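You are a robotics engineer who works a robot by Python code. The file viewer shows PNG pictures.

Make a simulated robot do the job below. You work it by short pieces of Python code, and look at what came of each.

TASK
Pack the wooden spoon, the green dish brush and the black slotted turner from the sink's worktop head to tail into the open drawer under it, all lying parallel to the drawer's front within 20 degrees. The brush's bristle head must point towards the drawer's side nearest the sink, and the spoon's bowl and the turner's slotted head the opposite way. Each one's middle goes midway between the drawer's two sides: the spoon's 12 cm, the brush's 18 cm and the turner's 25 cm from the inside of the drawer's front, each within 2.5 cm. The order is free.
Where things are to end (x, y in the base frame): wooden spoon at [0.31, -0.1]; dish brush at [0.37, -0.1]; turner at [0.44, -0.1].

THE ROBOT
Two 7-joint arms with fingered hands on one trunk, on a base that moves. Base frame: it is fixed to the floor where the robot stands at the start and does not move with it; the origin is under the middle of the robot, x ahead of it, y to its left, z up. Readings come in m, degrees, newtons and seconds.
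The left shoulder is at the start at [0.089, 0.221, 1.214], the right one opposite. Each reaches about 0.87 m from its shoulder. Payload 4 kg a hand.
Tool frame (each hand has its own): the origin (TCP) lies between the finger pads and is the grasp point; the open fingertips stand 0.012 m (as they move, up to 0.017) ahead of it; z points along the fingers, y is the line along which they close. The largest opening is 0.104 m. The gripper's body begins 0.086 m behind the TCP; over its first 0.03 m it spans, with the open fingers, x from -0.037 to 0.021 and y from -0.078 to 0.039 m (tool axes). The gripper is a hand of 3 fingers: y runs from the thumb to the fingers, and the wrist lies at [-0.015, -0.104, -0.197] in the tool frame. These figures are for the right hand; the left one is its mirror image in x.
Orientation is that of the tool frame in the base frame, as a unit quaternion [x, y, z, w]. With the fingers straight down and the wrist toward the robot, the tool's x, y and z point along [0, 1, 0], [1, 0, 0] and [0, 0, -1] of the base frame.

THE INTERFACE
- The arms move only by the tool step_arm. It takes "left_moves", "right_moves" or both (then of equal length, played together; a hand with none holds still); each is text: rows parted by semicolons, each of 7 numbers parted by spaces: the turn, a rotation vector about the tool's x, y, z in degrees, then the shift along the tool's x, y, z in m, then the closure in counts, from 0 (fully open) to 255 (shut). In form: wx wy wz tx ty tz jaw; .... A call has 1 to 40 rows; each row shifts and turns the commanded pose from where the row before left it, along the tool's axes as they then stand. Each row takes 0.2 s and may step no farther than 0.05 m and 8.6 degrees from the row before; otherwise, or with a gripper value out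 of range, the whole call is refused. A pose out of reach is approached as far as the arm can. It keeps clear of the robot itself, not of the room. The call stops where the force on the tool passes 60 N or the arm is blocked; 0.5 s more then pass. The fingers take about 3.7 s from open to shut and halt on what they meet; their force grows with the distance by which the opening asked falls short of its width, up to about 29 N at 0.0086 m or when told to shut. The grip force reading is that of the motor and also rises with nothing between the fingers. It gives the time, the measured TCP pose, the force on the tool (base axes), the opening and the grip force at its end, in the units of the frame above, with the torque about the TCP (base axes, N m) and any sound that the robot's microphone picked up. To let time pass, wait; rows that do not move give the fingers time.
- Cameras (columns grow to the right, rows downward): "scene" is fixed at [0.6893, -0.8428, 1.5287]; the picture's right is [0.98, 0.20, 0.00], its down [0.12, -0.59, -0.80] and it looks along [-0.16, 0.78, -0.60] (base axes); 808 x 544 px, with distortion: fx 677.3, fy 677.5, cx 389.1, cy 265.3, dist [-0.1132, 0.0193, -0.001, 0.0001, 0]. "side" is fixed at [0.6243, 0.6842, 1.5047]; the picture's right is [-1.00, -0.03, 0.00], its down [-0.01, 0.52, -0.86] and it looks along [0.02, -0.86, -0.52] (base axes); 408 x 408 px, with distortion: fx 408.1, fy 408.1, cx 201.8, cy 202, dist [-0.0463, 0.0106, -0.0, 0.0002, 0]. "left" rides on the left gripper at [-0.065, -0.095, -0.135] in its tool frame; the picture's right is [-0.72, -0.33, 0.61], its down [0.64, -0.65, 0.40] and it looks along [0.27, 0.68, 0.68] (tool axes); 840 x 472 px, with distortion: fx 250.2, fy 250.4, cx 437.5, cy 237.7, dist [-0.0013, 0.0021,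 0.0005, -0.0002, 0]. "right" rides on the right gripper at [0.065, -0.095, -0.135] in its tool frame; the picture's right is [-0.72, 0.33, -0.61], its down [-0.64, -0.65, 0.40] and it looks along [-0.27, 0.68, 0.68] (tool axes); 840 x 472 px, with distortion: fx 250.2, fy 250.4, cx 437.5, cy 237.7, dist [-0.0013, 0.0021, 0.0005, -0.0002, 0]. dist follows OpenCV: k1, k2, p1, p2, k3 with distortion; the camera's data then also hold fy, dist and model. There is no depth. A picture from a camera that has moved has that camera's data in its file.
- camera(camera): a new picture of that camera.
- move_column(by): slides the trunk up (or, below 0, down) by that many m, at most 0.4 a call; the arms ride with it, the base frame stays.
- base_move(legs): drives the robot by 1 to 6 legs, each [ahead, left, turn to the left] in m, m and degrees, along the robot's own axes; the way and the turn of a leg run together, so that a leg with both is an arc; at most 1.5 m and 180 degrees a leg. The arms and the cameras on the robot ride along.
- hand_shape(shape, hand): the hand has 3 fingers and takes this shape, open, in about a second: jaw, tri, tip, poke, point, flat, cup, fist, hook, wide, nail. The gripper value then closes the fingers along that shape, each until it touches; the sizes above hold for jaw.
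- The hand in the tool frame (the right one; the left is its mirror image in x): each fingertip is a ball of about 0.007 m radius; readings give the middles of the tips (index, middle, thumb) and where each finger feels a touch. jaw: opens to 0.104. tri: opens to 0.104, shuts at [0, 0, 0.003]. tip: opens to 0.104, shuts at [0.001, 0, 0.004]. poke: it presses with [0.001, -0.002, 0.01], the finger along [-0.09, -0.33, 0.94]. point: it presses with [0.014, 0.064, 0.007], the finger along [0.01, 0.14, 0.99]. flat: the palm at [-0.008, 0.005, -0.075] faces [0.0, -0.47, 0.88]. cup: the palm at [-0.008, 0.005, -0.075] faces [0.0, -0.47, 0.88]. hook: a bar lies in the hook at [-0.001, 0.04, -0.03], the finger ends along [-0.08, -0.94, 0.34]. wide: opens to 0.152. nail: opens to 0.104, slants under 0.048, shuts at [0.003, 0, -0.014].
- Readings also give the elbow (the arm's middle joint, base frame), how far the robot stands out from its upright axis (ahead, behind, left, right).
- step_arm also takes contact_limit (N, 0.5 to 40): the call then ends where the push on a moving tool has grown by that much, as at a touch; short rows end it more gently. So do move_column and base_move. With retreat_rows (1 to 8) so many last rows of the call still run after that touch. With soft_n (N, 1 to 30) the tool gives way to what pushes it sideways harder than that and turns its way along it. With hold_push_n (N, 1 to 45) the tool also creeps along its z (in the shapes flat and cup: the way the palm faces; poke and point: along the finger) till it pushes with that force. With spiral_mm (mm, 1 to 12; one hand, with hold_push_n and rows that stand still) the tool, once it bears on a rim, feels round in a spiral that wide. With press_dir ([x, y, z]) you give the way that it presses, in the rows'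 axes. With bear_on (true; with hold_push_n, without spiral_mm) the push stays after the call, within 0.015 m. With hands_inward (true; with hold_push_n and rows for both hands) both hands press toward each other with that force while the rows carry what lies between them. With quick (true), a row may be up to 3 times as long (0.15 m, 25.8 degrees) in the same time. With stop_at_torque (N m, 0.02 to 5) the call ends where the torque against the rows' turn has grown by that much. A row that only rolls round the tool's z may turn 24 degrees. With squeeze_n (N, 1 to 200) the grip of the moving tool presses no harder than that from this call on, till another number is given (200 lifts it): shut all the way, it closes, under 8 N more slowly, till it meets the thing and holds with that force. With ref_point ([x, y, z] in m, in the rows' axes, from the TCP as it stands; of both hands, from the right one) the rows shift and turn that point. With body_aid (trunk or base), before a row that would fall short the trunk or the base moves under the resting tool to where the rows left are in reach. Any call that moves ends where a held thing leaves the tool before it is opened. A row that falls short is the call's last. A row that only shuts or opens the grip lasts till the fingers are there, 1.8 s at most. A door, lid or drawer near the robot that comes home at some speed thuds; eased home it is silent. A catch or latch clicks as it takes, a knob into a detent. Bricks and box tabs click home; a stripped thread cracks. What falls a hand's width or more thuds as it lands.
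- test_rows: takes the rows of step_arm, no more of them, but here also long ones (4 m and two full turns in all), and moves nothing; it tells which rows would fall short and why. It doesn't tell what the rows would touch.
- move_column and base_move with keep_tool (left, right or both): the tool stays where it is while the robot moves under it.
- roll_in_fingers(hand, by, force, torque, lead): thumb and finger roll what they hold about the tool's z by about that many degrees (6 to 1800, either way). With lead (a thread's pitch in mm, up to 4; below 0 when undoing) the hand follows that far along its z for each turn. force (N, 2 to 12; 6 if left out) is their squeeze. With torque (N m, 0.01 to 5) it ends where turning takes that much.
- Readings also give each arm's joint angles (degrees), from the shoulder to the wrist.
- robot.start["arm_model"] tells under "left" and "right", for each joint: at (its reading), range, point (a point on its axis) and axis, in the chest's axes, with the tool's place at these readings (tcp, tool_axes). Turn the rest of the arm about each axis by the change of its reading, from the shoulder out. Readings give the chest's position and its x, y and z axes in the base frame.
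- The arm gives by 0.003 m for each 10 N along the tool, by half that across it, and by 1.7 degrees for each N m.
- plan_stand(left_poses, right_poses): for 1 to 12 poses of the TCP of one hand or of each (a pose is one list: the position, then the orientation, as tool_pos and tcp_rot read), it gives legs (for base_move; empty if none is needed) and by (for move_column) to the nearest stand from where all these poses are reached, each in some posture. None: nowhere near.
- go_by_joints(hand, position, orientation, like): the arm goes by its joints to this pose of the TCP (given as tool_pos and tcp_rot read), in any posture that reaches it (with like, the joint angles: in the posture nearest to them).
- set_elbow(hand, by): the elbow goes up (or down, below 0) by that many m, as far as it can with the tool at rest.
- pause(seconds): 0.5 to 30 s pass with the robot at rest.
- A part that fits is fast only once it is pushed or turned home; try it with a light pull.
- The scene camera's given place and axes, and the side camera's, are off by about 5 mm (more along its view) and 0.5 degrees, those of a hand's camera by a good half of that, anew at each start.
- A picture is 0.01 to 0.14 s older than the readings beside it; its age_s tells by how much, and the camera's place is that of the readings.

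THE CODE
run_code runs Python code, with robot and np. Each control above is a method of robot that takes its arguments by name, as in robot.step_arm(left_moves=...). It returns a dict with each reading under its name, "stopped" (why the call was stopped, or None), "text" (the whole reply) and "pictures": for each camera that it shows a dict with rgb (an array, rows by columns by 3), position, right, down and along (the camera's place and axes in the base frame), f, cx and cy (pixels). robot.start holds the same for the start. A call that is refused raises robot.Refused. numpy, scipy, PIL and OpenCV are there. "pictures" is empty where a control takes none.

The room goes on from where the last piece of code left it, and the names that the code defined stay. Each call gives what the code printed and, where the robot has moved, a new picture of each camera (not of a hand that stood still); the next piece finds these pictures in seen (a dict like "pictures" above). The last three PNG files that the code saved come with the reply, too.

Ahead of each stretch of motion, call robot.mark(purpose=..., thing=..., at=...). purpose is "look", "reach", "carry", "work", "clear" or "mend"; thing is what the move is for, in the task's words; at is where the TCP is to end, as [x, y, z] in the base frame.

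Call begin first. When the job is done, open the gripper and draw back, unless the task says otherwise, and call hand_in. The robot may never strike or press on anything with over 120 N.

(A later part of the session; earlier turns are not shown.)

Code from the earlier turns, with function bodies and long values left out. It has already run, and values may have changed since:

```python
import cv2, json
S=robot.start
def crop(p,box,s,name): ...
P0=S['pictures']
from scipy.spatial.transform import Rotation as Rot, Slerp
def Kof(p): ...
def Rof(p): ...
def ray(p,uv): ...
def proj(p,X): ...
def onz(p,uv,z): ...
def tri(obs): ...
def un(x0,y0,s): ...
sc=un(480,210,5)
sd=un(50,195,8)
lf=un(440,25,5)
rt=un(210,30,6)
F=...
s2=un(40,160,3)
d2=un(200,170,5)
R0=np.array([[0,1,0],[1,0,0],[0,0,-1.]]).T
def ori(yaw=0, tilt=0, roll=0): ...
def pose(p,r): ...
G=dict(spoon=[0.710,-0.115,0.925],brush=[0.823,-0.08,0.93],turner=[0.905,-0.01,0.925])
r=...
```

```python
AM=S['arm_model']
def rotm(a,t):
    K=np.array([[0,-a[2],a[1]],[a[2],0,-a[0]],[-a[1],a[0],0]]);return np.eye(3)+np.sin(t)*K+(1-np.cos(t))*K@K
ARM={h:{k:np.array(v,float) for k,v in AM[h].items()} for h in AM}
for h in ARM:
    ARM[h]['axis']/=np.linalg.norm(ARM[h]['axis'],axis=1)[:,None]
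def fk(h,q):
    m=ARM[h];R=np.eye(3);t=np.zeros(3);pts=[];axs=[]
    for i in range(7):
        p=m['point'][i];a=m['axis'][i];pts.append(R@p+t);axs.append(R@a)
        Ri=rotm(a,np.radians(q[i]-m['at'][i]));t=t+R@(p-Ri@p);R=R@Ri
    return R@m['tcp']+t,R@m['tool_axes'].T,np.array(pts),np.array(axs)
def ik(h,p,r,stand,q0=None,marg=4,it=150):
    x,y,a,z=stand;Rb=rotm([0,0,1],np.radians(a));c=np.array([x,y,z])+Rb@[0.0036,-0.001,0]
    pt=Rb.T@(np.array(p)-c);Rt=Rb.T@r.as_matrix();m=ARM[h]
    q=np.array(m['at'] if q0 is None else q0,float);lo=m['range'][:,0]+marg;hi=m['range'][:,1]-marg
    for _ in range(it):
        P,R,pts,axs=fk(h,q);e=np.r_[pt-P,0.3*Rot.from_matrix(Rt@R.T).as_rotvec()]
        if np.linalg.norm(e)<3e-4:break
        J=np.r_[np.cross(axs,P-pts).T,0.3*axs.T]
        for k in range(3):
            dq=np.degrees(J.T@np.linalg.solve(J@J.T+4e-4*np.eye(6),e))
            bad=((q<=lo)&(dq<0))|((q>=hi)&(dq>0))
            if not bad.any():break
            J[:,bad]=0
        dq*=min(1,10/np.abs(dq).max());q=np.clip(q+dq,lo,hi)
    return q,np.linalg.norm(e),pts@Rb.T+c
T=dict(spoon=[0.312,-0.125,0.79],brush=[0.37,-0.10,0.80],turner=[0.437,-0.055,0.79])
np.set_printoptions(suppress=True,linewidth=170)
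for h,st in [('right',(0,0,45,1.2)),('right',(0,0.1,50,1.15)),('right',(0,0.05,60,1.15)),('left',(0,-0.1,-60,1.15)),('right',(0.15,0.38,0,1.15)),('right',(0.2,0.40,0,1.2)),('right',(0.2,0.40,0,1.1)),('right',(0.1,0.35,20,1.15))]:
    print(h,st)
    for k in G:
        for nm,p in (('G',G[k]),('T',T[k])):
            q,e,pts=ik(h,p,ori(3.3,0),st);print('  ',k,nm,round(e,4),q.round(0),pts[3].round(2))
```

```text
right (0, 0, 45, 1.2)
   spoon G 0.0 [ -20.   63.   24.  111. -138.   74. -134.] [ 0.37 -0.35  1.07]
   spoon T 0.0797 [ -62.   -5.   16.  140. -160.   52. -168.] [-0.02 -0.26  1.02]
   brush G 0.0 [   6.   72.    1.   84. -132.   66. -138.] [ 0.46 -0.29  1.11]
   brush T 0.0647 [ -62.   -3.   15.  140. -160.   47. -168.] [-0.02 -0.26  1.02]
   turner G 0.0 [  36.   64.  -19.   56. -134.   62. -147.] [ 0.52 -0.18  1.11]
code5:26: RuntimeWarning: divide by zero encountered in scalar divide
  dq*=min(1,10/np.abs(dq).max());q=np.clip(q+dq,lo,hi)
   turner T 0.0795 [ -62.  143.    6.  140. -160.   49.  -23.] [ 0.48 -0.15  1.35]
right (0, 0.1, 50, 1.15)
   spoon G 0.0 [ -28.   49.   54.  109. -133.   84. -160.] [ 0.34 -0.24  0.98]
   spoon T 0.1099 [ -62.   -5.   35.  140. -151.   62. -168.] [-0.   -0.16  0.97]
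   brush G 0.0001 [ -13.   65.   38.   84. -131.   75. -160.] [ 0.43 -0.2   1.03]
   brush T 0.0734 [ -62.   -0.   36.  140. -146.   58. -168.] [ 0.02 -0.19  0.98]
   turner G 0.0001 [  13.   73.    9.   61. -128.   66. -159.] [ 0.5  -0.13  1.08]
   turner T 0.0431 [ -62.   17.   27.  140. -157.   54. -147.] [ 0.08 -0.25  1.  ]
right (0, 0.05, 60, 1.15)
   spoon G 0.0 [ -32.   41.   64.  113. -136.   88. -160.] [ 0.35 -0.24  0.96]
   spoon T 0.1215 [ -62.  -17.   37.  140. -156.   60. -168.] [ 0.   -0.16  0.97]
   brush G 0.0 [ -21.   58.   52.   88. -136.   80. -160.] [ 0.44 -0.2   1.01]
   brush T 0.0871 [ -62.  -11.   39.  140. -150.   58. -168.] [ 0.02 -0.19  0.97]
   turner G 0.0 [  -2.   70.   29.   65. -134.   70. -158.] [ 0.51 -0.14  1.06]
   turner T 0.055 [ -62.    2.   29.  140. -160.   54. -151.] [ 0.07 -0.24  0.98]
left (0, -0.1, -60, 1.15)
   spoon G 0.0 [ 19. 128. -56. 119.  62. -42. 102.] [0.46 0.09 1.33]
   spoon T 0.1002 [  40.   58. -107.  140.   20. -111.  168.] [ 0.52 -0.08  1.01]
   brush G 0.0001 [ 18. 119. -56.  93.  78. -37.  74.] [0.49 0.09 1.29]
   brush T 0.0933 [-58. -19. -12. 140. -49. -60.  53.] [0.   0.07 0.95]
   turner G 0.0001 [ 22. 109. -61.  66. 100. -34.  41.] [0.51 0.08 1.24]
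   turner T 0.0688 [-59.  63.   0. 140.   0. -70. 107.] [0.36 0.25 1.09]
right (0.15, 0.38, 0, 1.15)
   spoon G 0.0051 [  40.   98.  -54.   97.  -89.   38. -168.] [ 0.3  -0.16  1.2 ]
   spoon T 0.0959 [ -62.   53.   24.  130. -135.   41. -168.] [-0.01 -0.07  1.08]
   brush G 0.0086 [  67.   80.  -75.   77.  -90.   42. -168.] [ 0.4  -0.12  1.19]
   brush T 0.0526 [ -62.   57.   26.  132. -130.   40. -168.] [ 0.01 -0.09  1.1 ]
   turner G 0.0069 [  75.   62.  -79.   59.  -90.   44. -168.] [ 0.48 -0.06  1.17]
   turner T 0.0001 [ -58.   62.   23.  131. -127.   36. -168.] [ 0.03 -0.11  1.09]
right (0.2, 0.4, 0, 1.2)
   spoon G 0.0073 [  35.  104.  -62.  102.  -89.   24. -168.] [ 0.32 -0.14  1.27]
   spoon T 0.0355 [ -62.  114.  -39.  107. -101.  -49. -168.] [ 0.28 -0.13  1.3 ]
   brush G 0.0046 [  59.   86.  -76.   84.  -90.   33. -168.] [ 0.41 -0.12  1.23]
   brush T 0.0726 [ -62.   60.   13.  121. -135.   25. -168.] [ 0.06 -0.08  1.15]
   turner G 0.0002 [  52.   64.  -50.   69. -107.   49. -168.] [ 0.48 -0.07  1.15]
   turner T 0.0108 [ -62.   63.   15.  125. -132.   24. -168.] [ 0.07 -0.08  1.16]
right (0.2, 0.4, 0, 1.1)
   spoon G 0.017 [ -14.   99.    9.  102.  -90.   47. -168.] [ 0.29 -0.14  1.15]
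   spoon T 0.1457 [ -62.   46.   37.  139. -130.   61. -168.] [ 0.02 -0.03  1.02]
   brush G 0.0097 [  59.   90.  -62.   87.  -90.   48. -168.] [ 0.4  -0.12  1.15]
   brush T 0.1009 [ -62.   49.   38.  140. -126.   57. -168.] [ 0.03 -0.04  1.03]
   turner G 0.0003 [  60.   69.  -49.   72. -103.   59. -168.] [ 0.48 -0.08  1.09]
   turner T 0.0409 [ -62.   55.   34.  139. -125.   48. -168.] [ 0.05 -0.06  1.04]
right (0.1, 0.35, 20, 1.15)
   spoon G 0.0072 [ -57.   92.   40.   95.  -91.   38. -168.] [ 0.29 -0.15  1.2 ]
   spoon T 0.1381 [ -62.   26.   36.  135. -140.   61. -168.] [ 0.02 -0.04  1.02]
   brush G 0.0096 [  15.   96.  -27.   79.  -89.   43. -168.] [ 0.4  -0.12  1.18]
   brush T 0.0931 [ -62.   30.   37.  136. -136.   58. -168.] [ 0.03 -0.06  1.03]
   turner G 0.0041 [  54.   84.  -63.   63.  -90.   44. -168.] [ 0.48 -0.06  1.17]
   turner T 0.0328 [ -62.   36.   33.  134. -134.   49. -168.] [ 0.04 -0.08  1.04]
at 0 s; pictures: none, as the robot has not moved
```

```python
import time
rng=np.random.default_rng(0)
def gik(h,p,r,st,n=14):
    m=ARM[h];out=[]
    for i in range(n):
        q0=m['at'] if i==0 else rng.uniform(m['range'][:,0]*.8,m['range'][:,1]*.8)
        with np.errstate(all='ignore'): q,e,pts=ik(h,p,r,st,q0,it=60)
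        if e<1e-3: out.append((np.minimum(q-m['range'][:,0],m['range'][:,1]-q).min(),q,pts))
    return sorted(out,key=lambda a:-a[0])
t0=time.time()
for h in ('right','left'):
  for tg,tt in ((0,0),(10,0),(10,10)):
    r=robot.plan_stand(**{h+'_poses':[pose(g,ori(3.3,tg)) for g in G.values()]+[pose(g,ori(3.3,tt)) for g in T.values()]});print(h,tg,tt,r['text'])
  for k in G:
    r=robot.plan_stand(**{h+'_poses':[pose(G[k],ori(3.3,0)),pose(T[k],ori(3.3,0))]});print(h,k,r['text'])
    r=robot.plan_stand(**{h+'_poses':[pose(T[k],ori(3.3,0))]});print(h,k,'T only',r['text'])
print(time.time()-t0)
for h,st in [('right',(0,0,50,1.35)),('right',(0,0,50,1.28))]:
    print(h,st)
    for k in G:
        for nm,p in (('G',G[k]),('T',T[k])):
            o=gik(h,p,ori(3.3,0),st)
            for a in o[:4]:print('  ',k,nm,round(a[0]),a[1].round(0),a[2][3].round(2))
print(time.time()-t0)
```

```text
right 0 0 legs: [[0.3, 0.375, 0.0]]
by: 0.0
right 10 0 legs: [[0.225, 0.375, 0.0]]
by: 0.0
right 10 10 legs: [[0.225, 0.375, 0.0]]
by: 0.0
right spoon legs: []
by: 0.0
right spoon T only legs: []
by: 0.0
right brush legs: [[0.225, 0.375, 0.0]]
by: 0.0
right brush T only legs: []
by: 0.0
right turner legs: [[0.3, 0.375, 0.0]]
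by: 0.0
right turner T only legs: []
by: 0.0
left 0 0 legs: [[0.0, -0.15, 0.0], [0.0, 0.0, -60.0]]
by: 0.1
left 10 0 legs: [[0.0, -0.075, 0.0], [0.0, 0.0, -30.0]]
by: 0.0
left 10 10 legs: [[0.0, 0.075, 0.0], [0.0, 0.0, -90.0]]
by: 0.0
left spoon legs: [[0.0, -0.075, 0.0], [0.0, 0.0, -15.0]]
by: 0.0
left spoon T only legs: []
by: 0.0
left brush legs: [[0.0, -0.075, 0.0], [0.0, 0.0, -30.0]]
by: 0.0
left brush T only legs: []
by: 0.0
left turner legs: [[0.225, 0.375, 0.0], [0.0, 0.0, -60.0]]
by: -0.1
left turner T only legs: []
by: 0.0
8.975518703460693
right (0, 0, 50, 1.35)
   spoon G 42 [ 29. 101. -85. 102.  16. -30. 122.] [ 0.49 -0.26  1.39]
   spoon G 22 [ 28.  -1.  85. 102.  -6. -74. -37.] [0.33 0.02 1.07]
   spoon G 16 [ -29.   70.    2.   99. -148.   46. -112.] [ 0.4  -0.34  1.26]
   spoon G 12 [ -25.   50.   16.  100. -152.   57. -135.] [ 0.35 -0.32  1.17]
   spoon T 24 [-31.  60. -62. 120. -38. -75. 132.] [ 0.33 -0.35  1.2 ]
   spoon T 23 [-21.  63. -73. 121. -36. -80. 138.] [ 0.37 -0.33  1.2 ]
   spoon T 15 [-51.  45. -36. 120. 136.  60. -67.] [ 0.22 -0.38  1.2 ]
   brush G 69 [  4.  78. -28.  74.  49. -38.  60.] [ 0.48 -0.26  1.27]
   brush G 60 [ -1.  52.  12.  73.  32. -55.  32.] [ 0.43 -0.24  1.16]
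   brush G 59 [ -1.  50.  14.  73.  31. -56.  30.] [ 0.43 -0.23  1.15]
   brush G 58 [ 34.  89. -79.  75.  52. -24.  81.] [ 0.51 -0.22  1.34]
   brush T 21 [ -5.  70. -83. 123. -25. -80. 143.] [ 0.43 -0.29  1.22]
   brush T 14 [-32.  61. -49. 122. 150.  70. -57.] [ 0.34 -0.35  1.21]
   brush T 13 [-53.  31. -17. 121. -32. -51.  88.] [ 0.15 -0.36  1.18]
   brush T 11 [-55.  22. -12. 121. -30. -46.  77.] [ 0.11 -0.34  1.17]
   turner G 37 [ 47.  68. -84.  39.  86. -26.  43.] [ 0.54 -0.12  1.28]
   turner G 37 [  56.   67. -107.   39.  103.  -20.   42.] [ 0.54 -0.1   1.3 ]
   turner G 37 [ 46.  29.  81.  39. -29. -47. -16.] [ 0.49 -0.    1.18]
   turner G 37 [ 38.  32.  58.  39. -11. -50.  -4.] [ 0.48 -0.04  1.17]
   turner T 27 [-20.  62. -49. 117. -18. -68. 119.] [ 0.38 -0.32  1.19]
   turner T 27 [-19.  63. -51. 117. -18. -69. 121.] [ 0.38 -0.32  1.19]
   turner T 24 [-42.  26. -12. 116. -21. -54.  75.] [ 0.18 -0.32  1.12]
   turner T 22 [-44.  10.  -1. 116. -19. -48.  55.] [ 0.11 -0.28  1.11]
right (0, 0, 50, 1.28)
   spoon G 37 [-27.  52.  25. 107.  34. -66.  43.] [ 0.35 -0.33  1.11]
   spoon G 35 [ 24. 111. -76. 109.  29. -29. 111.] [ 0.46 -0.27  1.38]
   spoon G 33 [ -6.  22.  45. 108.  16. -82.   9.] [ 0.32 -0.19  0.99]
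   spoon G 29 [  8.  11.  59. 109.   5. -86. -10.] [ 0.32 -0.09  0.98]
   spoon T 4 [-62.  45. -28. 134. 139.  61. -76.] [ 0.18 -0.4   1.18]
   spoon T 4 [-62.  45. -28. 134. 139.  61. -76.] [ 0.18 -0.4   1.18]
   spoon T 4 [-62.  45. -28. 134. -41. -61. 104.] [ 0.18 -0.4   1.18]
   spoon T 4 [-62.  45. -28. 134. -41. -61. 104.] [ 0.18 -0.4   1.18]
   brush G 61 [ -5.  77.  -7.  81.  50. -50.  51.] [ 0.47 -0.28  1.21]
   brush G 59 [ -6.  68.   4.  81.  45. -56.  44.] [ 0.45 -0.28  1.16]
   brush G 52 [ -4.  59.  14.  81.  37. -63.  35.] [ 0.44 -0.26  1.12]
   brush G 51 [ 24.  96. -60.  83.  60. -31.  70.] [ 0.5  -0.25  1.31]
   brush T 4 [ -62.   20.   -7.  135.  157.   51. -113.] [ 0.08 -0.35  1.13]
   brush T 4 [-62.  20.  -7. 135. -23. -51.  67.] [ 0.08 -0.35  1.13]
   brush T 4 [  25.   77. -117.  137.  160.   91.  -24.] [ 0.5  -0.23  1.19]
   brush T 4 [  41.   69. -136.  136.  -15.  -95.  168.] [ 0.52 -0.17  1.19]
   turner G 51 [ 41.  29.  63.  53. -16. -62.  -9.] [ 0.48 -0.01  1.1 ]
   turner G 50 [ 47.  27.  74.  53. -25. -60. -16.] [0.48 0.01 1.12]
   turner G 50 [ 27.  66. -22.  52.  50. -50.  36.] [ 0.52 -0.17  1.18]
   turner G 50 [ 24.  54.   4.  52.  32. -58.  25.] [ 0.5  -0.14  1.13]
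   turner T 14 [-46.  -1.   7. 130. -12. -55.  35.] [ 0.06 -0.24  1.04]
   turner T 13 [-31.  66. -35. 131. -14. -72. 111.] [ 0.36 -0.35  1.15]
   turner T 5 [-43. -18.  17. 130.  -7. -52.  14.] [ 0.02 -0.15  1.03]
11.371512413024902
at 0 s; pictures: scene, side
```

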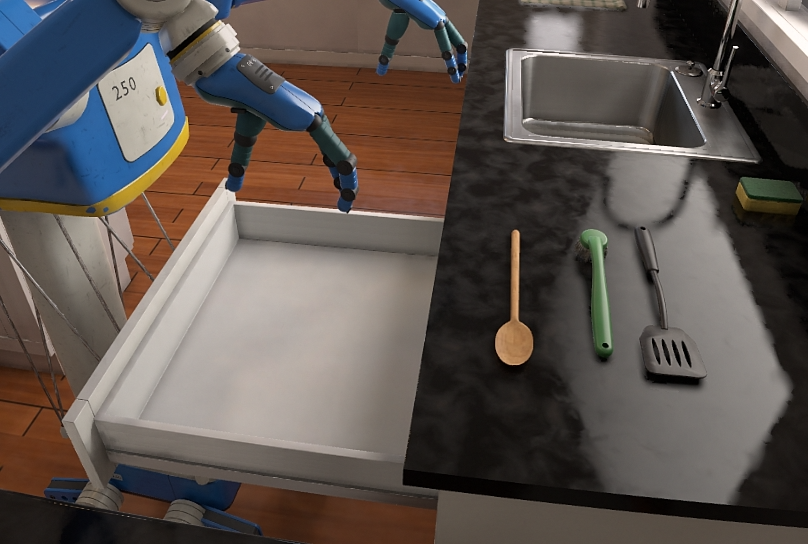

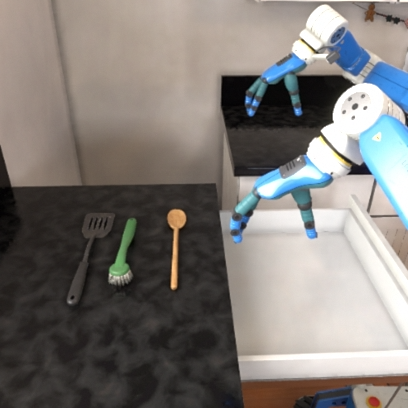

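```python
print('right counter edge',[onz(P0['scene'],q,0.915).round(3) for q in [(2,490),(150,519),(285,542)]],[onz(P0['side'],q,0.915).round(3) for q in [(235,170),(370,168),(224,108)]])
print('back cabinet floor',[onz(P0['scene'],q,0).round(3) for q in [(2,362),(60,373),(130,280)]])
for z in (0.1,0.2,0.3):
    print('base',z,[onz(P0['scene'],q,z).round(3) for q in [(45,490),(260,530),(100,495),(185,510),(240,485)]],[onz(P0['side'],q,z).round(3) for q in [(295,405),(315,393),(352,386),(374,403)]])
for z in (0.78,0.80,0.82,0.84): print('knob',onz(P0['scene'],(63,431),z).round(3))
for z in (0.86,0.88,0.9): print('front top',[onz(P0['scene'],s2(*q),z).round(3) for q in [(66,783),(103,787),(556,55)]],[onz(P0['side'],d2(*q),z).round(3) for q in [(775,122),(752,122)]])
for z in (0.95,1.0,1.05): print('trunk rim',[onz(P0['scene'],q,z).round(3) for q in [(2,210),(95,216),(150,185),(188,140)]])
crop(P0['scene'],(0,180,200,500),4,'a.png')
crop(P0['side'],(200,0,408,230),4,'b.png')
for st in [(0,-0.15,-60,1.3),(0,-0.1,-50,1.3),(0,-0.1,-45,1.3),(0,-0.05,-50,1.33),(0,0,-50,1.3),(0,0,-60,1.33)]:
    print(st);q=None
    for k in ('turner','brush','spoon'):
        for nm,p in (('G',G[k]),('T',T[k])):
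            o=gik('left',p,ori(3.3,0),st)
            for a in [a for a in o if a[1][5]<0][:2]:print('  ',k,nm,round(a[0]),a[1].round(0),a[2][3].round(2))
```

```text
right counter edge [array([ 0.195, -0.527,  0.915]), array([ 0.371, -0.519,  0.915]), array([ 0.515, -0.513,  0.915])] [array([ 0.547, -0.492,  0.915]), array([ 0.104, -0.52 ,  0.915]), array([ 0.569, -1.117,  0.915])]
back cabinet floor [array([-0.853,  0.372,  0.   ]), array([-0.631,  0.373,  0.   ]), array([-0.645,  0.859,  0.   ])]
base 0.1 [array([-0.351, -0.08 ,  0.1  ]), array([ 0.217, -0.057,  0.1  ]), array([-0.205, -0.058,  0.1  ]), array([ 0.021, -0.047,  0.1  ]), array([0.126, 0.051, 0.1  ])] [array([ 0.304, -0.205,  0.1  ]), array([ 0.22 , -0.255,  0.1  ]), array([ 0.071, -0.287,  0.1  ]), array([ 0.009, -0.216,  0.1  ])]
base 0.2 [array([-0.278, -0.133,  0.2  ]), array([ 0.25 , -0.112,  0.2  ]), array([-0.142, -0.113,  0.2  ]), array([ 0.068, -0.103,  0.2  ]), array([ 0.165, -0.012,  0.2  ])] [array([ 0.327, -0.142,  0.2  ]), array([ 0.249, -0.188,  0.2  ]), array([ 0.111, -0.218,  0.2  ]), array([ 0.053, -0.152,  0.2  ])]
base 0.3 [array([-0.205, -0.187,  0.3  ]), array([ 0.283, -0.167,  0.3  ]), array([-0.08 , -0.168,  0.3  ]), array([ 0.115, -0.158,  0.3  ]), array([ 0.205, -0.074,  0.3  ])] [array([ 0.35 , -0.079,  0.3  ]), array([ 0.278, -0.121,  0.3  ]), array([ 0.15 , -0.148,  0.3  ]), array([ 0.097, -0.088,  0.3  ])]
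knob [ 0.113 -0.348  0.78 ]
knob [ 0.128 -0.362  0.8  ]
knob [ 0.143 -0.375  0.82 ]
knob [ 0.159 -0.388  0.84 ]
front top [array([ 0.163, -0.387,  0.86 ]), array([ 0.18 , -0.385,  0.86 ]), array([0.129, 0.243, 0.86 ])] [array([ 0.167, -0.443,  0.86 ]), array([ 0.182, -0.443,  0.86 ])]
front top [array([ 0.179, -0.4  ,  0.88 ]), array([ 0.195, -0.398,  0.88 ]), array([0.145, 0.21 , 0.88 ])] [array([ 0.181, -0.408,  0.88 ]), array([ 0.196, -0.408,  0.88 ])]
front top [array([ 0.194, -0.414,  0.9  ]), array([ 0.211, -0.412,  0.9  ]), array([0.162, 0.178, 0.9  ])] [array([ 0.195, -0.373,  0.9  ]), array([ 0.209, -0.373,  0.9  ])]
trunk rim [array([-0.128, -0.073,  0.95 ]), array([ 0.043, -0.059,  0.95 ]), array([0.085, 0.049, 0.95 ]), array([0.075, 0.221, 0.95 ])]
trunk rim [array([-0.057, -0.14 ,  1.   ]), array([ 0.098, -0.126,  1.   ]), array([ 0.137, -0.028,  1.   ]), array([0.128, 0.129, 1.   ])]
trunk rim [array([ 0.013, -0.206,  1.05 ]), array([ 0.154, -0.194,  1.05 ]), array([ 0.189, -0.105,  1.05 ]), array([0.181, 0.037, 1.05 ])]
(0, -0.15, -60, 1.3)
   turner G 49 [ 29.  42.  89.  51. -14. -61. -22.] [ 0.5  -0.11  1.12]
   turner G 49 [ 13.  92. -63.  51. 106. -20.  33.] [0.53 0.02 1.29]
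   turner T 17 [-32.  78. -51. 127. -17. -73. 144.] [0.45 0.13 1.23]
   turner T 14 [ -7.  84. -81. 128. -16. -77. 158.] [0.49 0.07 1.24]
   brush G 47 [-11.  45.  37.  83.  25. -68.  31.] [0.42 0.05 1.09]
   brush G 46 [-11. 101. -36.  83.  57. -28.  87.] [0.51 0.05 1.34]
   brush T 12 [-51.  45. -27. 132. -29. -76. 111.] [0.28 0.19 1.15]
   brush T 11 [-43.  57. -38. 133. -26. -82. 123.] [0.35 0.17 1.16]
   spoon G 35 [-16.  27.  39. 109.  13. -80.  33.] [0.33 0.04 1.03]
   spoon G 34 [-12.  22.  43. 110.  10. -81.  27.] [0.33 0.01 1.02]
   spoon T 12 [-29.  54. -58. 132. -29. -95. 131.] [0.37 0.13 1.12]
   spoon T 8 [-58.  21. -26. 130. -43. -68.  95.] [0.15 0.17 1.13]
(0, -0.1, -50, 1.3)
   turner G 49 [ 30.  37.  54.  51.  -4. -61.  -0.] [ 0.48 -0.02  1.11]
   turner G 49 [ 30.  37.  54.  51.  -4. -61.  -0.] [ 0.48 -0.02  1.11]
   turner T 18 [-32.  53. -30. 126. -15. -75. 105.] [0.32 0.24 1.13]
   turner T 17 [-19.  67. -48. 127. -11. -79. 122.] [0.4  0.22 1.16]
   brush G 64 [ 19.  83. -43.  80.  49. -49.  75.] [0.51 0.13 1.26]
   brush G 60 [ 11.  76. -25.  79.  44. -55.  68.] [0.49 0.14 1.22]
   brush T 15 [-47.   6. -15. 129. -35. -65.  65.] [0.07 0.16 1.06]
   brush T 14 [-32.  40. -35. 130. -26. -85.  98.] [0.26 0.22 1.08]
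   spoon G 38 [ 14.  89. -44. 106.  37. -59.  98.] [0.5  0.15 1.28]
   spoon G 38 [ 20.  91. -52. 106.  38. -58. 101.] [0.5  0.14 1.29]
   spoon T 17 [-44.  14. -31. 127. -44. -74.  82.] [0.11 0.18 1.06]
   spoon T 16 [-28.  35. -47. 128. -34. -91. 103.] [0.25 0.2  1.05]
(0, -0.1, -45, 1.3)
   turner G 46 [ 50.  75. -82.  48.  81. -31.  48.] [0.52 0.08 1.26]
   turner G 45 [ 50.  75. -83.  47.  81. -31.  48.] [0.52 0.08 1.27]
   turner T 19 [-28.  48. -29. 125. -15. -75.  96.] [0.28 0.25 1.1 ]
   turner T 18 [-22.  57. -39. 126. -13. -78. 107.] [0.33 0.25 1.12]
   brush G 66 [ 41.  81. -67.  78.  51. -46.  78.] [0.51 0.13 1.27]
   brush G 62 [ 27.  76. -43.  77.  46. -53.  70.] [0.5  0.14 1.23]
   brush T 15 [-35.  26. -28. 129. -31. -78.  81.] [0.17 0.21 1.05]
   brush T 15 [-22.  44. -44. 129. -23. -88. 101.] [0.28 0.22 1.07]
   spoon G 41 [ 13.  75. -32. 103.  33. -68.  86.] [0.47 0.17 1.21]
   spoon G 41 [ 15.  77. -35. 103.  34. -67.  87.] [0.48 0.17 1.22]
   spoon T 18 [-37.  19. -37. 126. -42. -79.  83.] [0.13 0.19 1.04]
   spoon T 18 [-35.  22. -39. 126. -41. -82.  87.] [0.15 0.2  1.04]
(0, -0.05, -50, 1.33)
   turner G 44 [ 50.  28.  91.  46. -39. -48. -16.] [ 0.49 -0.06  1.18]
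   turner G 43 [ 31.  68. -44.  45.  58. -40.  48.] [0.52 0.11 1.24]
   turner T 26 [-36.   9.  -8. 118. -27. -63.  64.] [0.13 0.19 1.06]
   turner T 25 [-13.  56. -49. 119. -11. -81. 116.] [0.38 0.23 1.14]
   brush G 67 [ 33.  78. -59.  75.  47. -48.  81.] [0.52 0.14 1.28]
   brush G 63 [ 25.  74. -44.  74.  43. -52.  76.] [0.51 0.14 1.25]
   brush T 24 [-38.   5. -20. 120. -39. -68.  70.] [0.1  0.18 1.06]
   brush T 20 [ -4.  49. -61. 122. -14. -95. 120.] [0.38 0.19 1.1 ]
   spoon G 45 [ 15.  75. -39.  99.  31. -67.  93.] [0.5  0.17 1.24]
   spoon G 44 [ 20.  78. -47. 100.  33. -65.  97.] [0.51 0.17 1.26]
   spoon T 22 [-41.  -1. -27. 117. -50. -67.  75.] [0.07 0.16 1.07]
   spoon T 12 [-46. -11. -22. 117. -53. -59.  68.] [0.02 0.13 1.09]
(0, 0, -50, 1.3)
   turner G 47 [ 57.  73. -94.  49.  79. -33.  61.] [0.54 0.12 1.28]
   turner G 47 [ 59.  25.  97.  49. -51. -47. -15.] [ 0.49 -0.05  1.17]
   turner T 22 [ -1.  56. -54. 122.  -5. -90. 117.] [0.42 0.24 1.1 ]
   turner T 15 [-32.  -8.  -3. 121. -33. -64.  48.] [0.09 0.16 1.01]
   brush G 56 [ 32.  71. -44.  74.  43. -59.  75.] [0.52 0.17 1.22]
   brush G 47 [ 21.  57. -14.  74.  27. -68.  60.] [0.49 0.16 1.15]
   brush T 22 [-30.   4. -24. 122. -40. -79.  70.] [0.13 0.2  1.01]
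   brush T 22 [-29.   6. -25. 122. -40. -81.  72.] [0.14 0.2  1.01]
   spoon G 43 [ 28.  74. -47.  99.  35. -72.  94.] [0.52 0.19 1.22]
   spoon G 28 [ 10.  31.   6.  98.   2. -87.  51.] [0.4  0.13 1.04]
   spoon T 17 [-16.  21. -47. 119. -34. -98.  96.] [0.24 0.2  1.  ]
   spoon T 12 [  -8.   27.  -54.  119.  -27. -103.  105.] [0.29 0.19 1.01]
(0, 0, -60, 1.33)
   turner G 48 [ 42.  32.  88.  50. -31. -52. -12.] [ 0.48 -0.05  1.15]
   turner G 48 [ 32.  81. -71.  50.  74. -30.  62.] [0.55 0.11 1.29]
   turner T 25 [-20.  52. -40. 119. -11. -84. 117.] [0.4  0.24 1.13]
   turner T 25 [-17.  54. -43. 119. -10. -85. 120.] [0.41 0.23 1.13]
   brush G 65 [ 17.  82. -44.  77.  47. -49.  84.] [0.53 0.14 1.28]
   brush G 51 [  3.  60.  -1.  76.  28. -64.  61.] [0.49 0.15 1.17]
   brush T 16 [  0.  51. -64. 122.  -7. -99. 132.] [0.44 0.16 1.11]
   brush T 4 [  69.   33. -143.  121.   34.  -82. -162.] [ 0.47 -0.16  1.23]
   spoon G 44 [ -1.  74. -22. 100.  30. -70.  93.] [0.51 0.18 1.23]
   spoon G 43 [ 14.  85. -46. 101.  36. -62. 105.] [0.53 0.16 1.29]
   spoon T 21 [-38.  -2. -25. 116. -50. -74.  81.] [0.11 0.18 1.06]
   spoon T 17 [-39.  -6. -23. 116. -51. -71.  79.] [0.09 0.17 1.06]
at 0 s; pictures: a.png, b.png
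```

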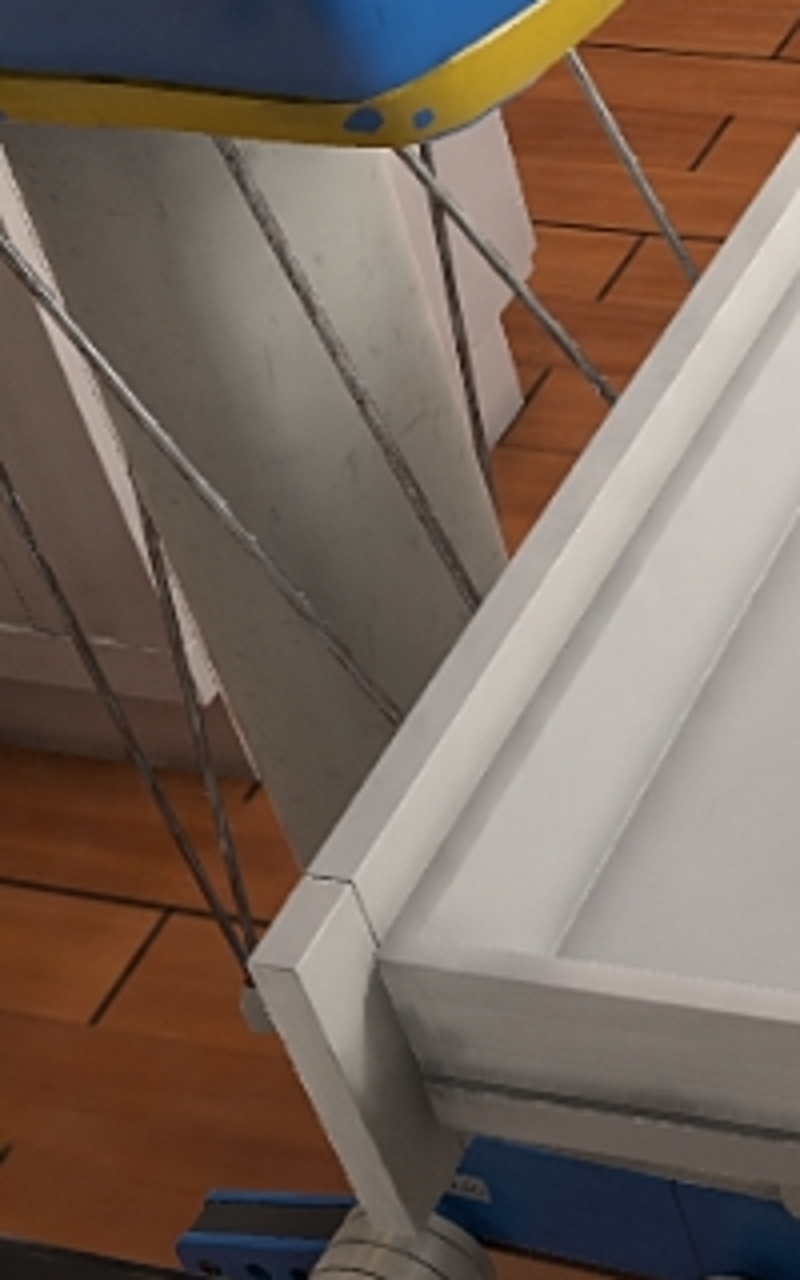

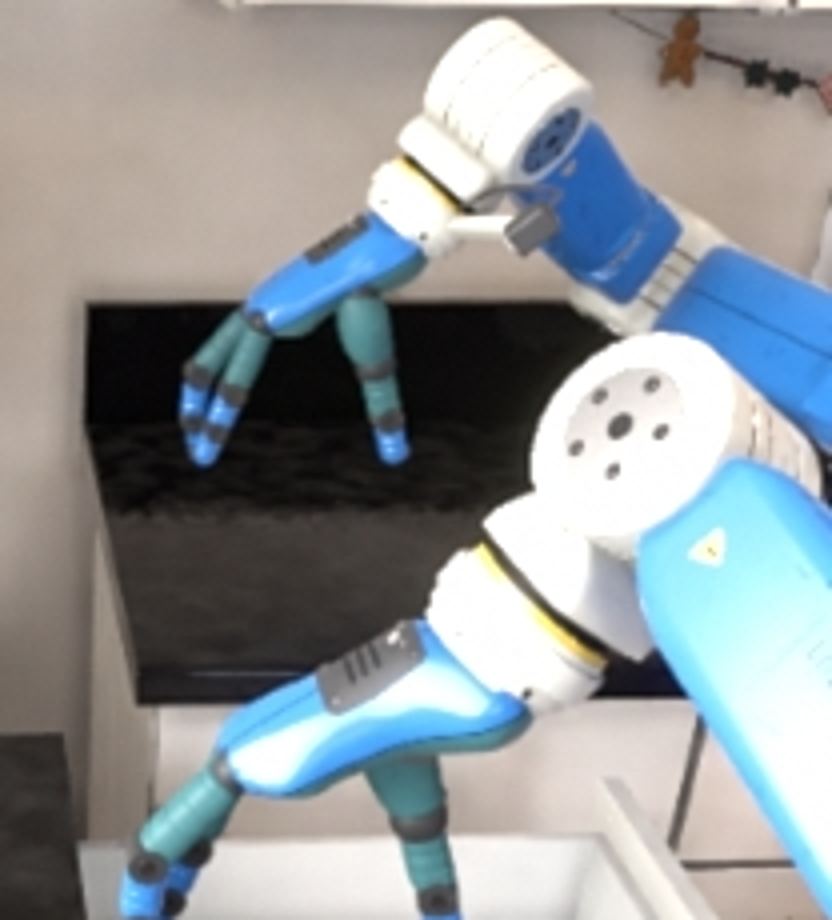

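```python
def mkrows(p0,r0,seq):
    out=[];p=np.array(p0,float);r=r0
    for p1,r1,j in seq:
        w=(r.inv()*r1).as_rotvec(degrees=True);t=r.inv().apply(np.array(p1,float)-p)
        out.append('%.3f %.3f %.3f %.5f %.5f %.5f %d'%(*w,*t,round(j)));p=np.array(p1,float);r=r1
    return '; '.join(out)
p0=np.array(S['left_tool_pos']);r0=Rot.from_quat(S['left_tcp_rot'])
def emul(st,p,r):
    Rb=Rot.from_euler('z',st[2],degrees=True)
    return Rb.inv().apply(np.array(p)-[st[0],st[1],st[3]-1.2016]),Rb.inv()*r
G=dict(spoon=[0.710,-0.115,0.926],brush=[0.823,-0.07,0.935],turner=[0.904,0.012,0.926])
T=dict(spoon=[0.312,-0.125,0.79],brush=[0.37,-0.10,0.80],turner=[0.437,-0.035,0.79])
for st in [(-0.02,0,-58,1.31),(-0.02,0,-55,1.28),(-0.02,0.03,-60,1.31),(-0.015,0,-50,1.31)]:
  for order in (('spoon','brush'),('turner','brush'),('turner','spoon')):
    seq=[]
    for k in order:
        g=np.array(G[k]);t=np.array(T[k])
        for p in ([g[0],g[1],1.0],g,[g[0],g[1],1.0],[0.5,t[1],1.0],[t[0],t[1],0.88],t,[t[0],t[1],0.88],[0.5,t[1],1.0]):
            seq.append((*emul(st,p,ori(3.3)),140))
    seq=seq[:-2]
    r=robot.test_rows(left_moves=mkrows(p0,r0,seq));print(st,order,r['text'])
```

```text
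(-0.02, 0, -58, 1.31) ('spoon', 'brush') every row is in reach
left fingertips at the last pose, as now bent (base frame): [[0.324, 0.327, 0.689], [0.309, 0.336, 0.688], [0.262, 0.227, 0.69]]
(-0.02, 0, -58, 1.31) ('turner', 'brush') left hand would fall short: row 5, 6, 7, 8, 9, 10, 11, 13, 14 (row 5: joint 1, 4, 7 at its end (1 is at the shoulder); short by 0.083 m and 0.0 degrees; another posture of the arm reaches the last pose; with body_aid the robot looks for a place from which the rows are in reach)
left fingertips at the last pose, as now bent (base frame): [[0.324, 0.327, 0.689], [0.309, 0.336, 0.688], [0.262, 0.227, 0.69]]
(-0.02, 0, -58, 1.31) ('turner', 'spoon') left hand would fall short: row 5, 6, 7, 8, 10, 11, 13, 14 (row 5: joint 1, 4, 7 at its end (1 is at the shoulder); short by 0.083 m and 0.0 degrees; another posture of the arm reaches the last pose; with body_aid the robot looks for a place from which the rows are in reach)
left fingertips at the last pose, as now bent (base frame): [[0.314, 0.265, 0.679], [0.3, 0.274, 0.678], [0.253, 0.165, 0.68]]
(-0.02, 0, -55, 1.28) ('spoon', 'brush') left hand would fall short: row 5, 8, 13 (row 5: joint 4, 6 at its end (1 is at the shoulder); short by 0.155 m and 0.0 degrees; another posture of the arm reaches the last pose; with body_aid the robot looks for a place from which the rows are in reach)
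left fingertips at the last pose, as now bent (base frame): [[0.34, 0.309, 0.719], [0.327, 0.319, 0.718], [0.274, 0.213, 0.72]]
(-0.02, 0, -55, 1.28) ('turner', 'brush') left hand would fall short: row 4, 5, 6, 7, 8, 9, 10, 11, 13, 14 (row 4: joint 2, 4 at its end (1 is at the shoulder); short by 0.02 m and 0.0 degrees; another posture of the arm reaches the last pose; with body_aid the robot looks for a place from which the rows are in reach)
left fingertips at the last pose, as now bent (base frame): [[0.34, 0.31, 0.719], [0.327, 0.319, 0.718], [0.274, 0.213, 0.72]]
(-0.02, 0, -55, 1.28) ('turner', 'spoon') left hand would fall short: row 4, 5, 6, 7, 8, 10, 13, 14 (row 4: joint 2, 4 at its end (1 is at the shoulder); short by 0.02 m and 0.0 degrees; another posture of the arm reaches the last pose; with body_aid the robot looks for a place from which the rows are in reach)
left fingertips at the last pose, as now bent (base frame): [[0.328, 0.248, 0.709], [0.314, 0.258, 0.708], [0.261, 0.151, 0.71]]
(-0.02, 0.03, -60, 1.31) ('spoon', 'brush') every row is in reach
left fingertips at the last pose, as now bent (base frame): [[0.338, 0.323, 0.689], [0.324, 0.332, 0.688], [0.28, 0.221, 0.69]]
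(-0.02, 0.03, -60, 1.31) ('turner', 'brush') left hand would fall short: row 5, 6, 7, 8, 9, 10, 11, 12, 13, 14 (row 5: joint 1, 2, 7 at its end (1 is at the shoulder); short by 0.084 m and 0.0 degrees; another posture of the arm reaches the last pose; with body_aid the robot looks for a place from which the rows are in reach)
left fingertips at the last pose, as now bent (base frame): [[0.338, 0.323, 0.689], [0.324, 0.332, 0.688], [0.28, 0.221, 0.69]]
(-0.02, 0.03, -60, 1.31) ('turner', 'spoon') left hand would fall short: row 5, 6, 7, 8, 10, 11, 13, 14 (row 5: joint 1, 2, 7 at its end (1 is at the shoulder); short by 0.084 m and 0.0 degrees; another posture of the arm reaches the last pose; with body_aid the robot looks for a place from which the rows are in reach)
left fingertips at the last pose, as now bent (base frame): [[0.331, 0.26, 0.679], [0.316, 0.269, 0.678], [0.273, 0.159, 0.68]]
(-0.015, 0, -50, 1.31) ('spoon', 'brush') every row is in reach
left fingertips at the last pose, as now bent (base frame): [[0.363, 0.275, 0.689], [0.35, 0.286, 0.688], [0.288, 0.185, 0.69]]
(-0.015, 0, -50, 1.31) ('turner', 'brush') every row is in reach
left fingertips at the last pose, as now bent (base frame): [[0.363, 0.275, 0.689], [0.35, 0.286, 0.688], [0.288, 0.185, 0.69]]
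(-0.015, 0, -50, 1.31) ('turner', 'spoon') every row is in reach
left fingertips at the last pose, as now bent (base frame): [[0.345, 0.214, 0.679], [0.332, 0.225, 0.678], [0.27, 0.124, 0.68]]
at 0 s; pictures: scene, side
```

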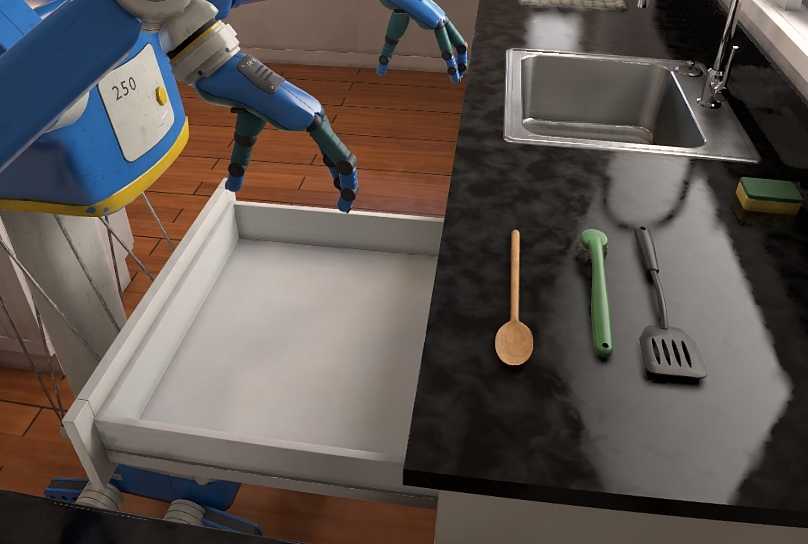

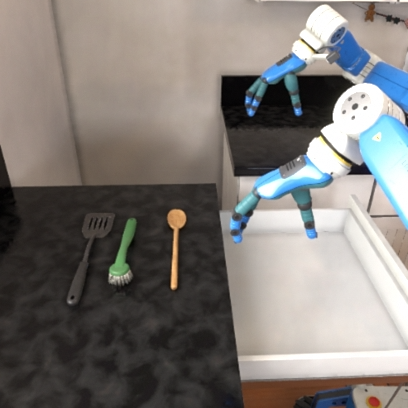

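```python
for st in [(-0.015,0,-50,1.34),(-0.015,0,-45,1.34),(-0.015,0,-45,1.31),(-0.015,0,-42,1.32),(-0.025,0,-47,1.33),(-0.005,0,-47,1.33),(-0.015,0,-47,1.36)]:
  for order in (('spoon','brush'),('brush','turner'),('turner','brush')):
    seq=[]
    for k in order:
        g=np.array(G[k]);t=np.array(T[k])
        for p in ([g[0],g[1],1.0],g,[g[0],g[1],1.0],[0.5,t[1],0.98],[t[0],t[1],0.86],t,[t[0],t[1],0.86],[0.5,t[1],0.98]):
            seq.append((*emul(st,p,ori(3.3)),140))
    seq=seq[:-2]
    r=robot.test_rows(left_moves=mkrows(p0,r0,seq));print(st,order,r['text'].split('\n')[0][:170])
```

```text
(-0.015, 0, -50, 1.34) ('spoon', 'brush') every row is in reach
(-0.015, 0, -50, 1.34) ('brush', 'turner') every row is in reach
(-0.015, 0, -50, 1.34) ('turner', 'brush') every row is in reach
(-0.015, 0, -45, 1.34) ('spoon', 'brush') every row is in reach
(-0.015, 0, -45, 1.34) ('brush', 'turner') every row is in reach
(-0.015, 0, -45, 1.34) ('turner', 'brush') every row is in reach
(-0.015, 0, -45, 1.31) ('spoon', 'brush') every row is in reach
(-0.015, 0, -45, 1.31) ('brush', 'turner') every row is in reach
(-0.015, 0, -45, 1.31) ('turner', 'brush') every row is in reach
(-0.015, 0, -42, 1.32) ('spoon', 'brush') every row is in reach
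(-0.015, 0, -42, 1.32) ('brush', 'turner') every row is in reach
(-0.015, 0, -42, 1.32) ('turner', 'brush') every row is in reach
(-0.025, 0, -47, 1.33) ('spoon', 'brush') every row is in reach
(-0.025, 0, -47, 1.33) ('brush', 'turner') every row is in reach
(-0.025, 0, -47, 1.33) ('turner', 'brush') every row is in reach
(-0.005, 0, -47, 1.33) ('spoon', 'brush') every row is in reach
(-0.005, 0, -47, 1.33) ('brush', 'turner') every row is in reach
(-0.005, 0, -47, 1.33) ('turner', 'brush') every row is in reach
(-0.015, 0, -47, 1.36) ('spoon', 'brush') every row is in reach
(-0.015, 0, -47, 1.36) ('brush', 'turner') every row is in reach
(-0.015, 0, -47, 1.36) ('turner', 'brush') every row is in reach
at 0 s; pictures: scene, side
```

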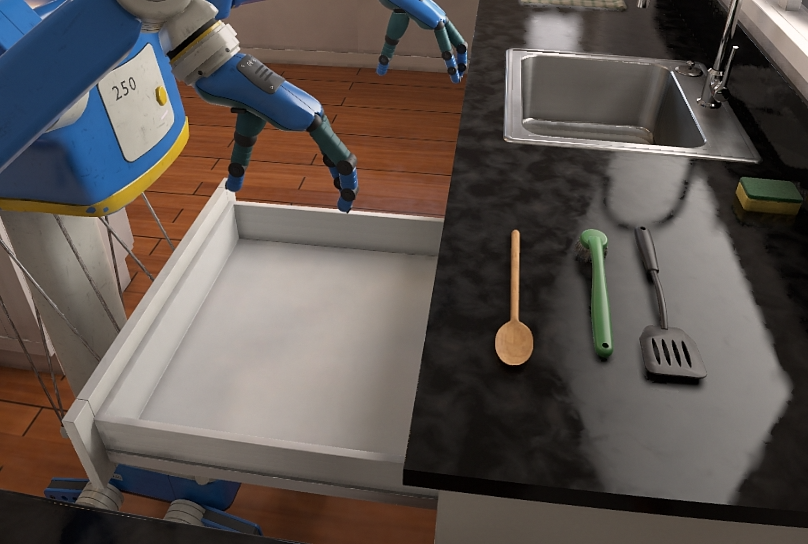

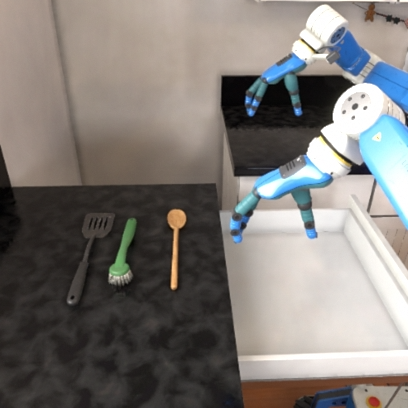

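```python
def brief(r):
    print({k:r.get(k) for k in ('stopped','t','left_tool_pos','left_tcp_rot','left_ft_force','left_ft_torque','left_opening','left_finger_force','left_fingertips','left_joint angles','left_elbow','robot x, y, heading','chest position')})
    known=set(S.keys())
    print({k:v for k,v in r.items() if k not in known})
robot.mark(purpose='reach',thing='wooden spoon',at=[0.71,-0.115,0.927])
r=robot.base_move(legs=[[-0.014,-0.005,-46]]);print(r['text'])
if r['stopped'] is None:
    r=robot.move_column(by=0.12);brief(r)
last=r
```

```text
t: 2.8
left_tool_pos: [0.4559, -0.2759, 1.1265]
left_tcp_rot: [0.929, 0.369, 0.0, -0.002]
left_ft_force: [-0.9, -0.1, 0.0]
left_ft_torque: [-0.02, 0.03, -0.02]
left_opening: 0.1037
left_finger_force: 0.1
left_shape: jaw
left_fingertips: [[-0.0068, 0.058, 0.0028], [0.0107, 0.0583, 0.0039], [-0.0001, -0.0594, 0.0016]]
left_joint angles: [67.3, 63.3, -39.3, 124.6, 65.1, -97.7, 66.9]
left_elbow: [0.5289, 0.0798, 1.2095]
right_tool_pos: [0.093, -0.5463, 1.1755]
right_tcp_rot: [0.93, 0.369, 0.0, -0.001]
right_ft_force: [-0.5, 0.8, -0.1]
right_ft_torque: [0.0, 0.01, 0.02]
right_opening: 0.1036
right_finger_force: 0.1
right_shape: jaw
right_fingertips: [[0.0064, 0.058, 0.0027], [-0.0117, 0.0586, 0.0039], [-0.0001, -0.0588, 0.0018]]
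right_joint angles: [39.0, 85.9, -3.5, 127.0, -97.8, 92.3, -132.2]
right_elbow: [-0.2772, -0.4925, 1.2236]
trunk travel left (down, up): [-0.617, 0.323]
robot x, y, heading: [-0.0118, 0.0033, -46.6]
stands out: [0.6, 0.344, 0.523, 0.603]
chest position: [-0.0122, -0.001, 1.2004]
chest axes: [[0.6862, -0.7274, -0.0022], [0.7274, 0.6862, 0.0004], [0.0012, -0.0019, 1.0]]
{'stopped': None, 't': 4.8, 'left_tool_pos': [0.4558, -0.2769, 1.2458], 'left_tcp_rot': [0.929, 0.37, 0.001, -0.001], 'left_ft_force': [-0.2, 0.7, 1.0], 'left_ft_torque': [0.03, -0.01, 0.01], 'left_opening': 0.1037, 'left_finger_force': 0.1, 'left_fingertips': [[-0.0068, 0.058, 0.0028], [0.0107, 0.0583, 0.0039], [-0.0001, -0.0594, 0.0016]], 'left_joint angles': [67.2, 63.4, -39.6, 124.7, 64.9, -97.4, 67.0], 'left_elbow': [0.5304, 0.0818, 1.3318], 'robot x, y, heading': [-0.0118, 0.0033, -46.5], 'chest position': [-0.0126, -0.0011, 1.322]}
{}
at 5 s; pictures: scene, right, left, side
```

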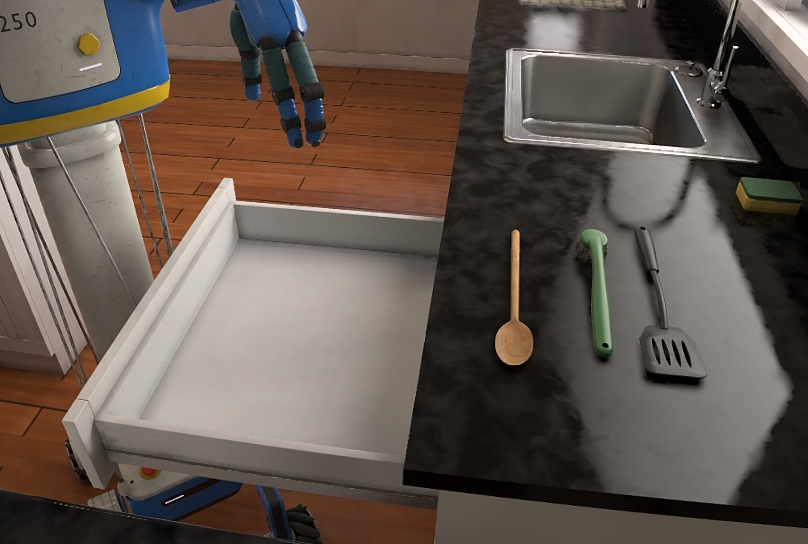

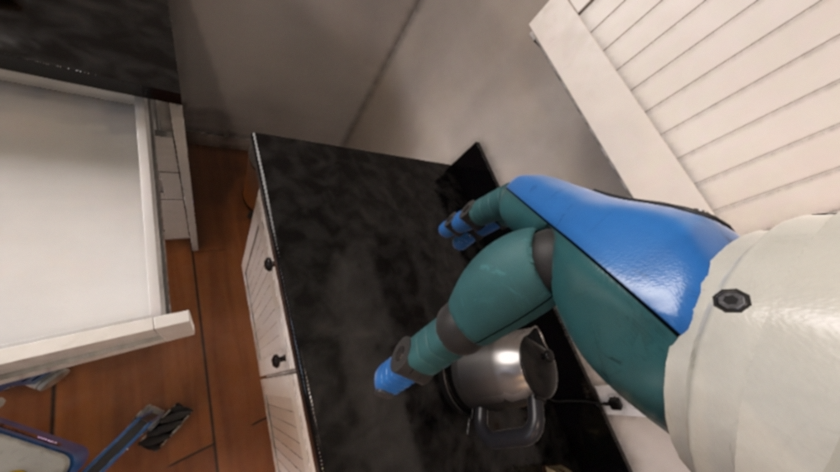

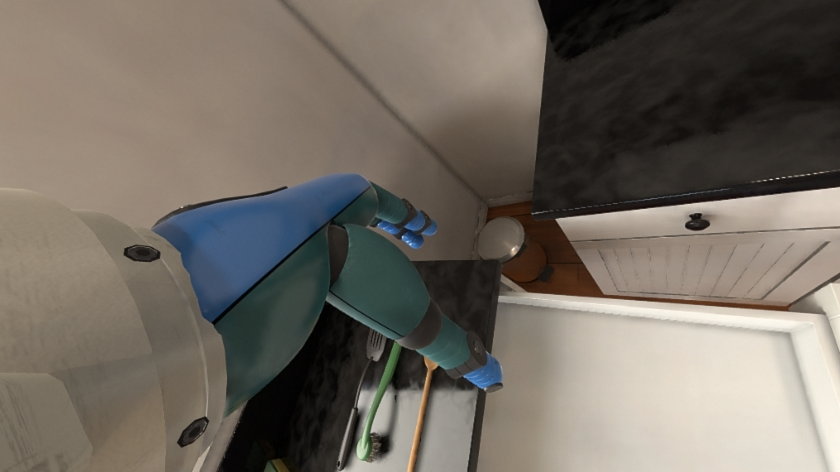

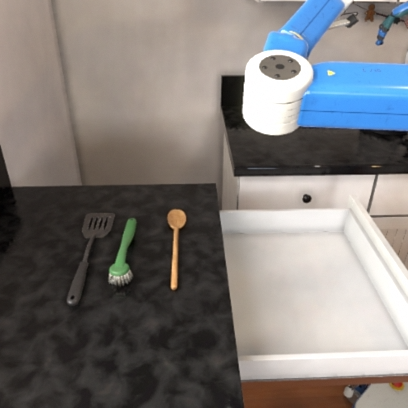

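```python
P1=dict(seen)
def cur(): return np.array(last['left_tool_pos']),Rot.from_quat(last['left_tcp_rot'])
def polyline(pts,rad):
    pts=[np.array(p,float) for p in pts];out=[pts[0]]
    for a,b,c in zip(pts,pts[1:],pts[2:]):
        u=a-b;v=c-b;A=b+u*min(.5,rad/np.linalg.norm(u));C=b+v*min(.5,rad/np.linalg.norm(v))
        out+=[(1-s)**2*A+2*s*(1-s)*b+s*s*C for s in np.linspace(0,1,15)]
    out.append(pts[-1]);return np.array(out)
def path(wps,r1,j0,j1,step=0.04,rad=0.06,acc=0.010,rspan=(0,1),jspan=(0,0.8)):
    p,r=cur();L=polyline([p]+list(wps),rad);d=np.r_[0,np.cumsum(np.linalg.norm(np.diff(L,axis=0),axis=1))];D=d[-1]
    ang=np.degrees((r.inv()*r1).magnitude());step=min(step,D*(rspan[1]-rspan[0])*7/max(ang,1e-3))
    n=1
    while True:
        v=np.array([min(step,acc*(i+1),acc*(n-i)) for i in range(n)])
        if v.sum()>=D:break
        n+=1
    s=np.cumsum(v)/v.sum();sl=Slerp([0,1],Rot.concatenate([r,r1]));f=lambda x,sp:float(np.clip((x-sp[0])/(sp[1]-sp[0]),0,1))
    seq=[([np.interp(x*D,d,L[:,k]) for k in range(3)],sl(f(x,rspan)),j0+(j1-j0)*f(x,jspan)) for x in s]
    return mkrows(p,r,seq)
def run(rows,test=True,**kw):
    global last
    if test:
        t=robot.test_rows(left_moves=rows)['text']
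        if not t.startswith('every row'): print('NOT RUN',t);raise SystemError(t)
    last=robot.step_arm(left_moves=rows,**kw);brief(last);return last
robot.mark(purpose='reach',thing='wooden spoon',at=[0.71,-0.115,0.927])
run(path([[0.70,-0.12,1.05],[0.710,-0.117,0.965]],ori(3.4),0,160,rad=0.1));
```

```text
{'stopped': None, 't': 8.7, 'left_tool_pos': [0.71, -0.1151, 0.9669], 'left_tcp_rot': [0.687, 0.727, 0.001, -0.001], 'left_ft_force': [0.1, -0.3, 0.3], 'left_ft_torque': [0.01, 0.03, -0.01], 'left_opening': 0.0393, 'left_finger_force': 0.1, 'left_fingertips': [[-0.0064, 0.0256, 0.0042], [0.0108, 0.0257, 0.0027], [0.0, -0.0275, 0.003]], 'left_joint angles': [33.2, 69.8, -46.0, 95.9, 35.8, -74.6, 88.3], 'left_elbow': [0.5019, 0.1923, 1.237], 'robot x, y, heading': [-0.0118, 0.0033, -46.5], 'chest position': [-0.0118, -0.0014, 1.3193]}
{"left joints allow a turn about the tool's z of": [60.0, -120.0]}
at 9 s; pictures: scene, left, side
```

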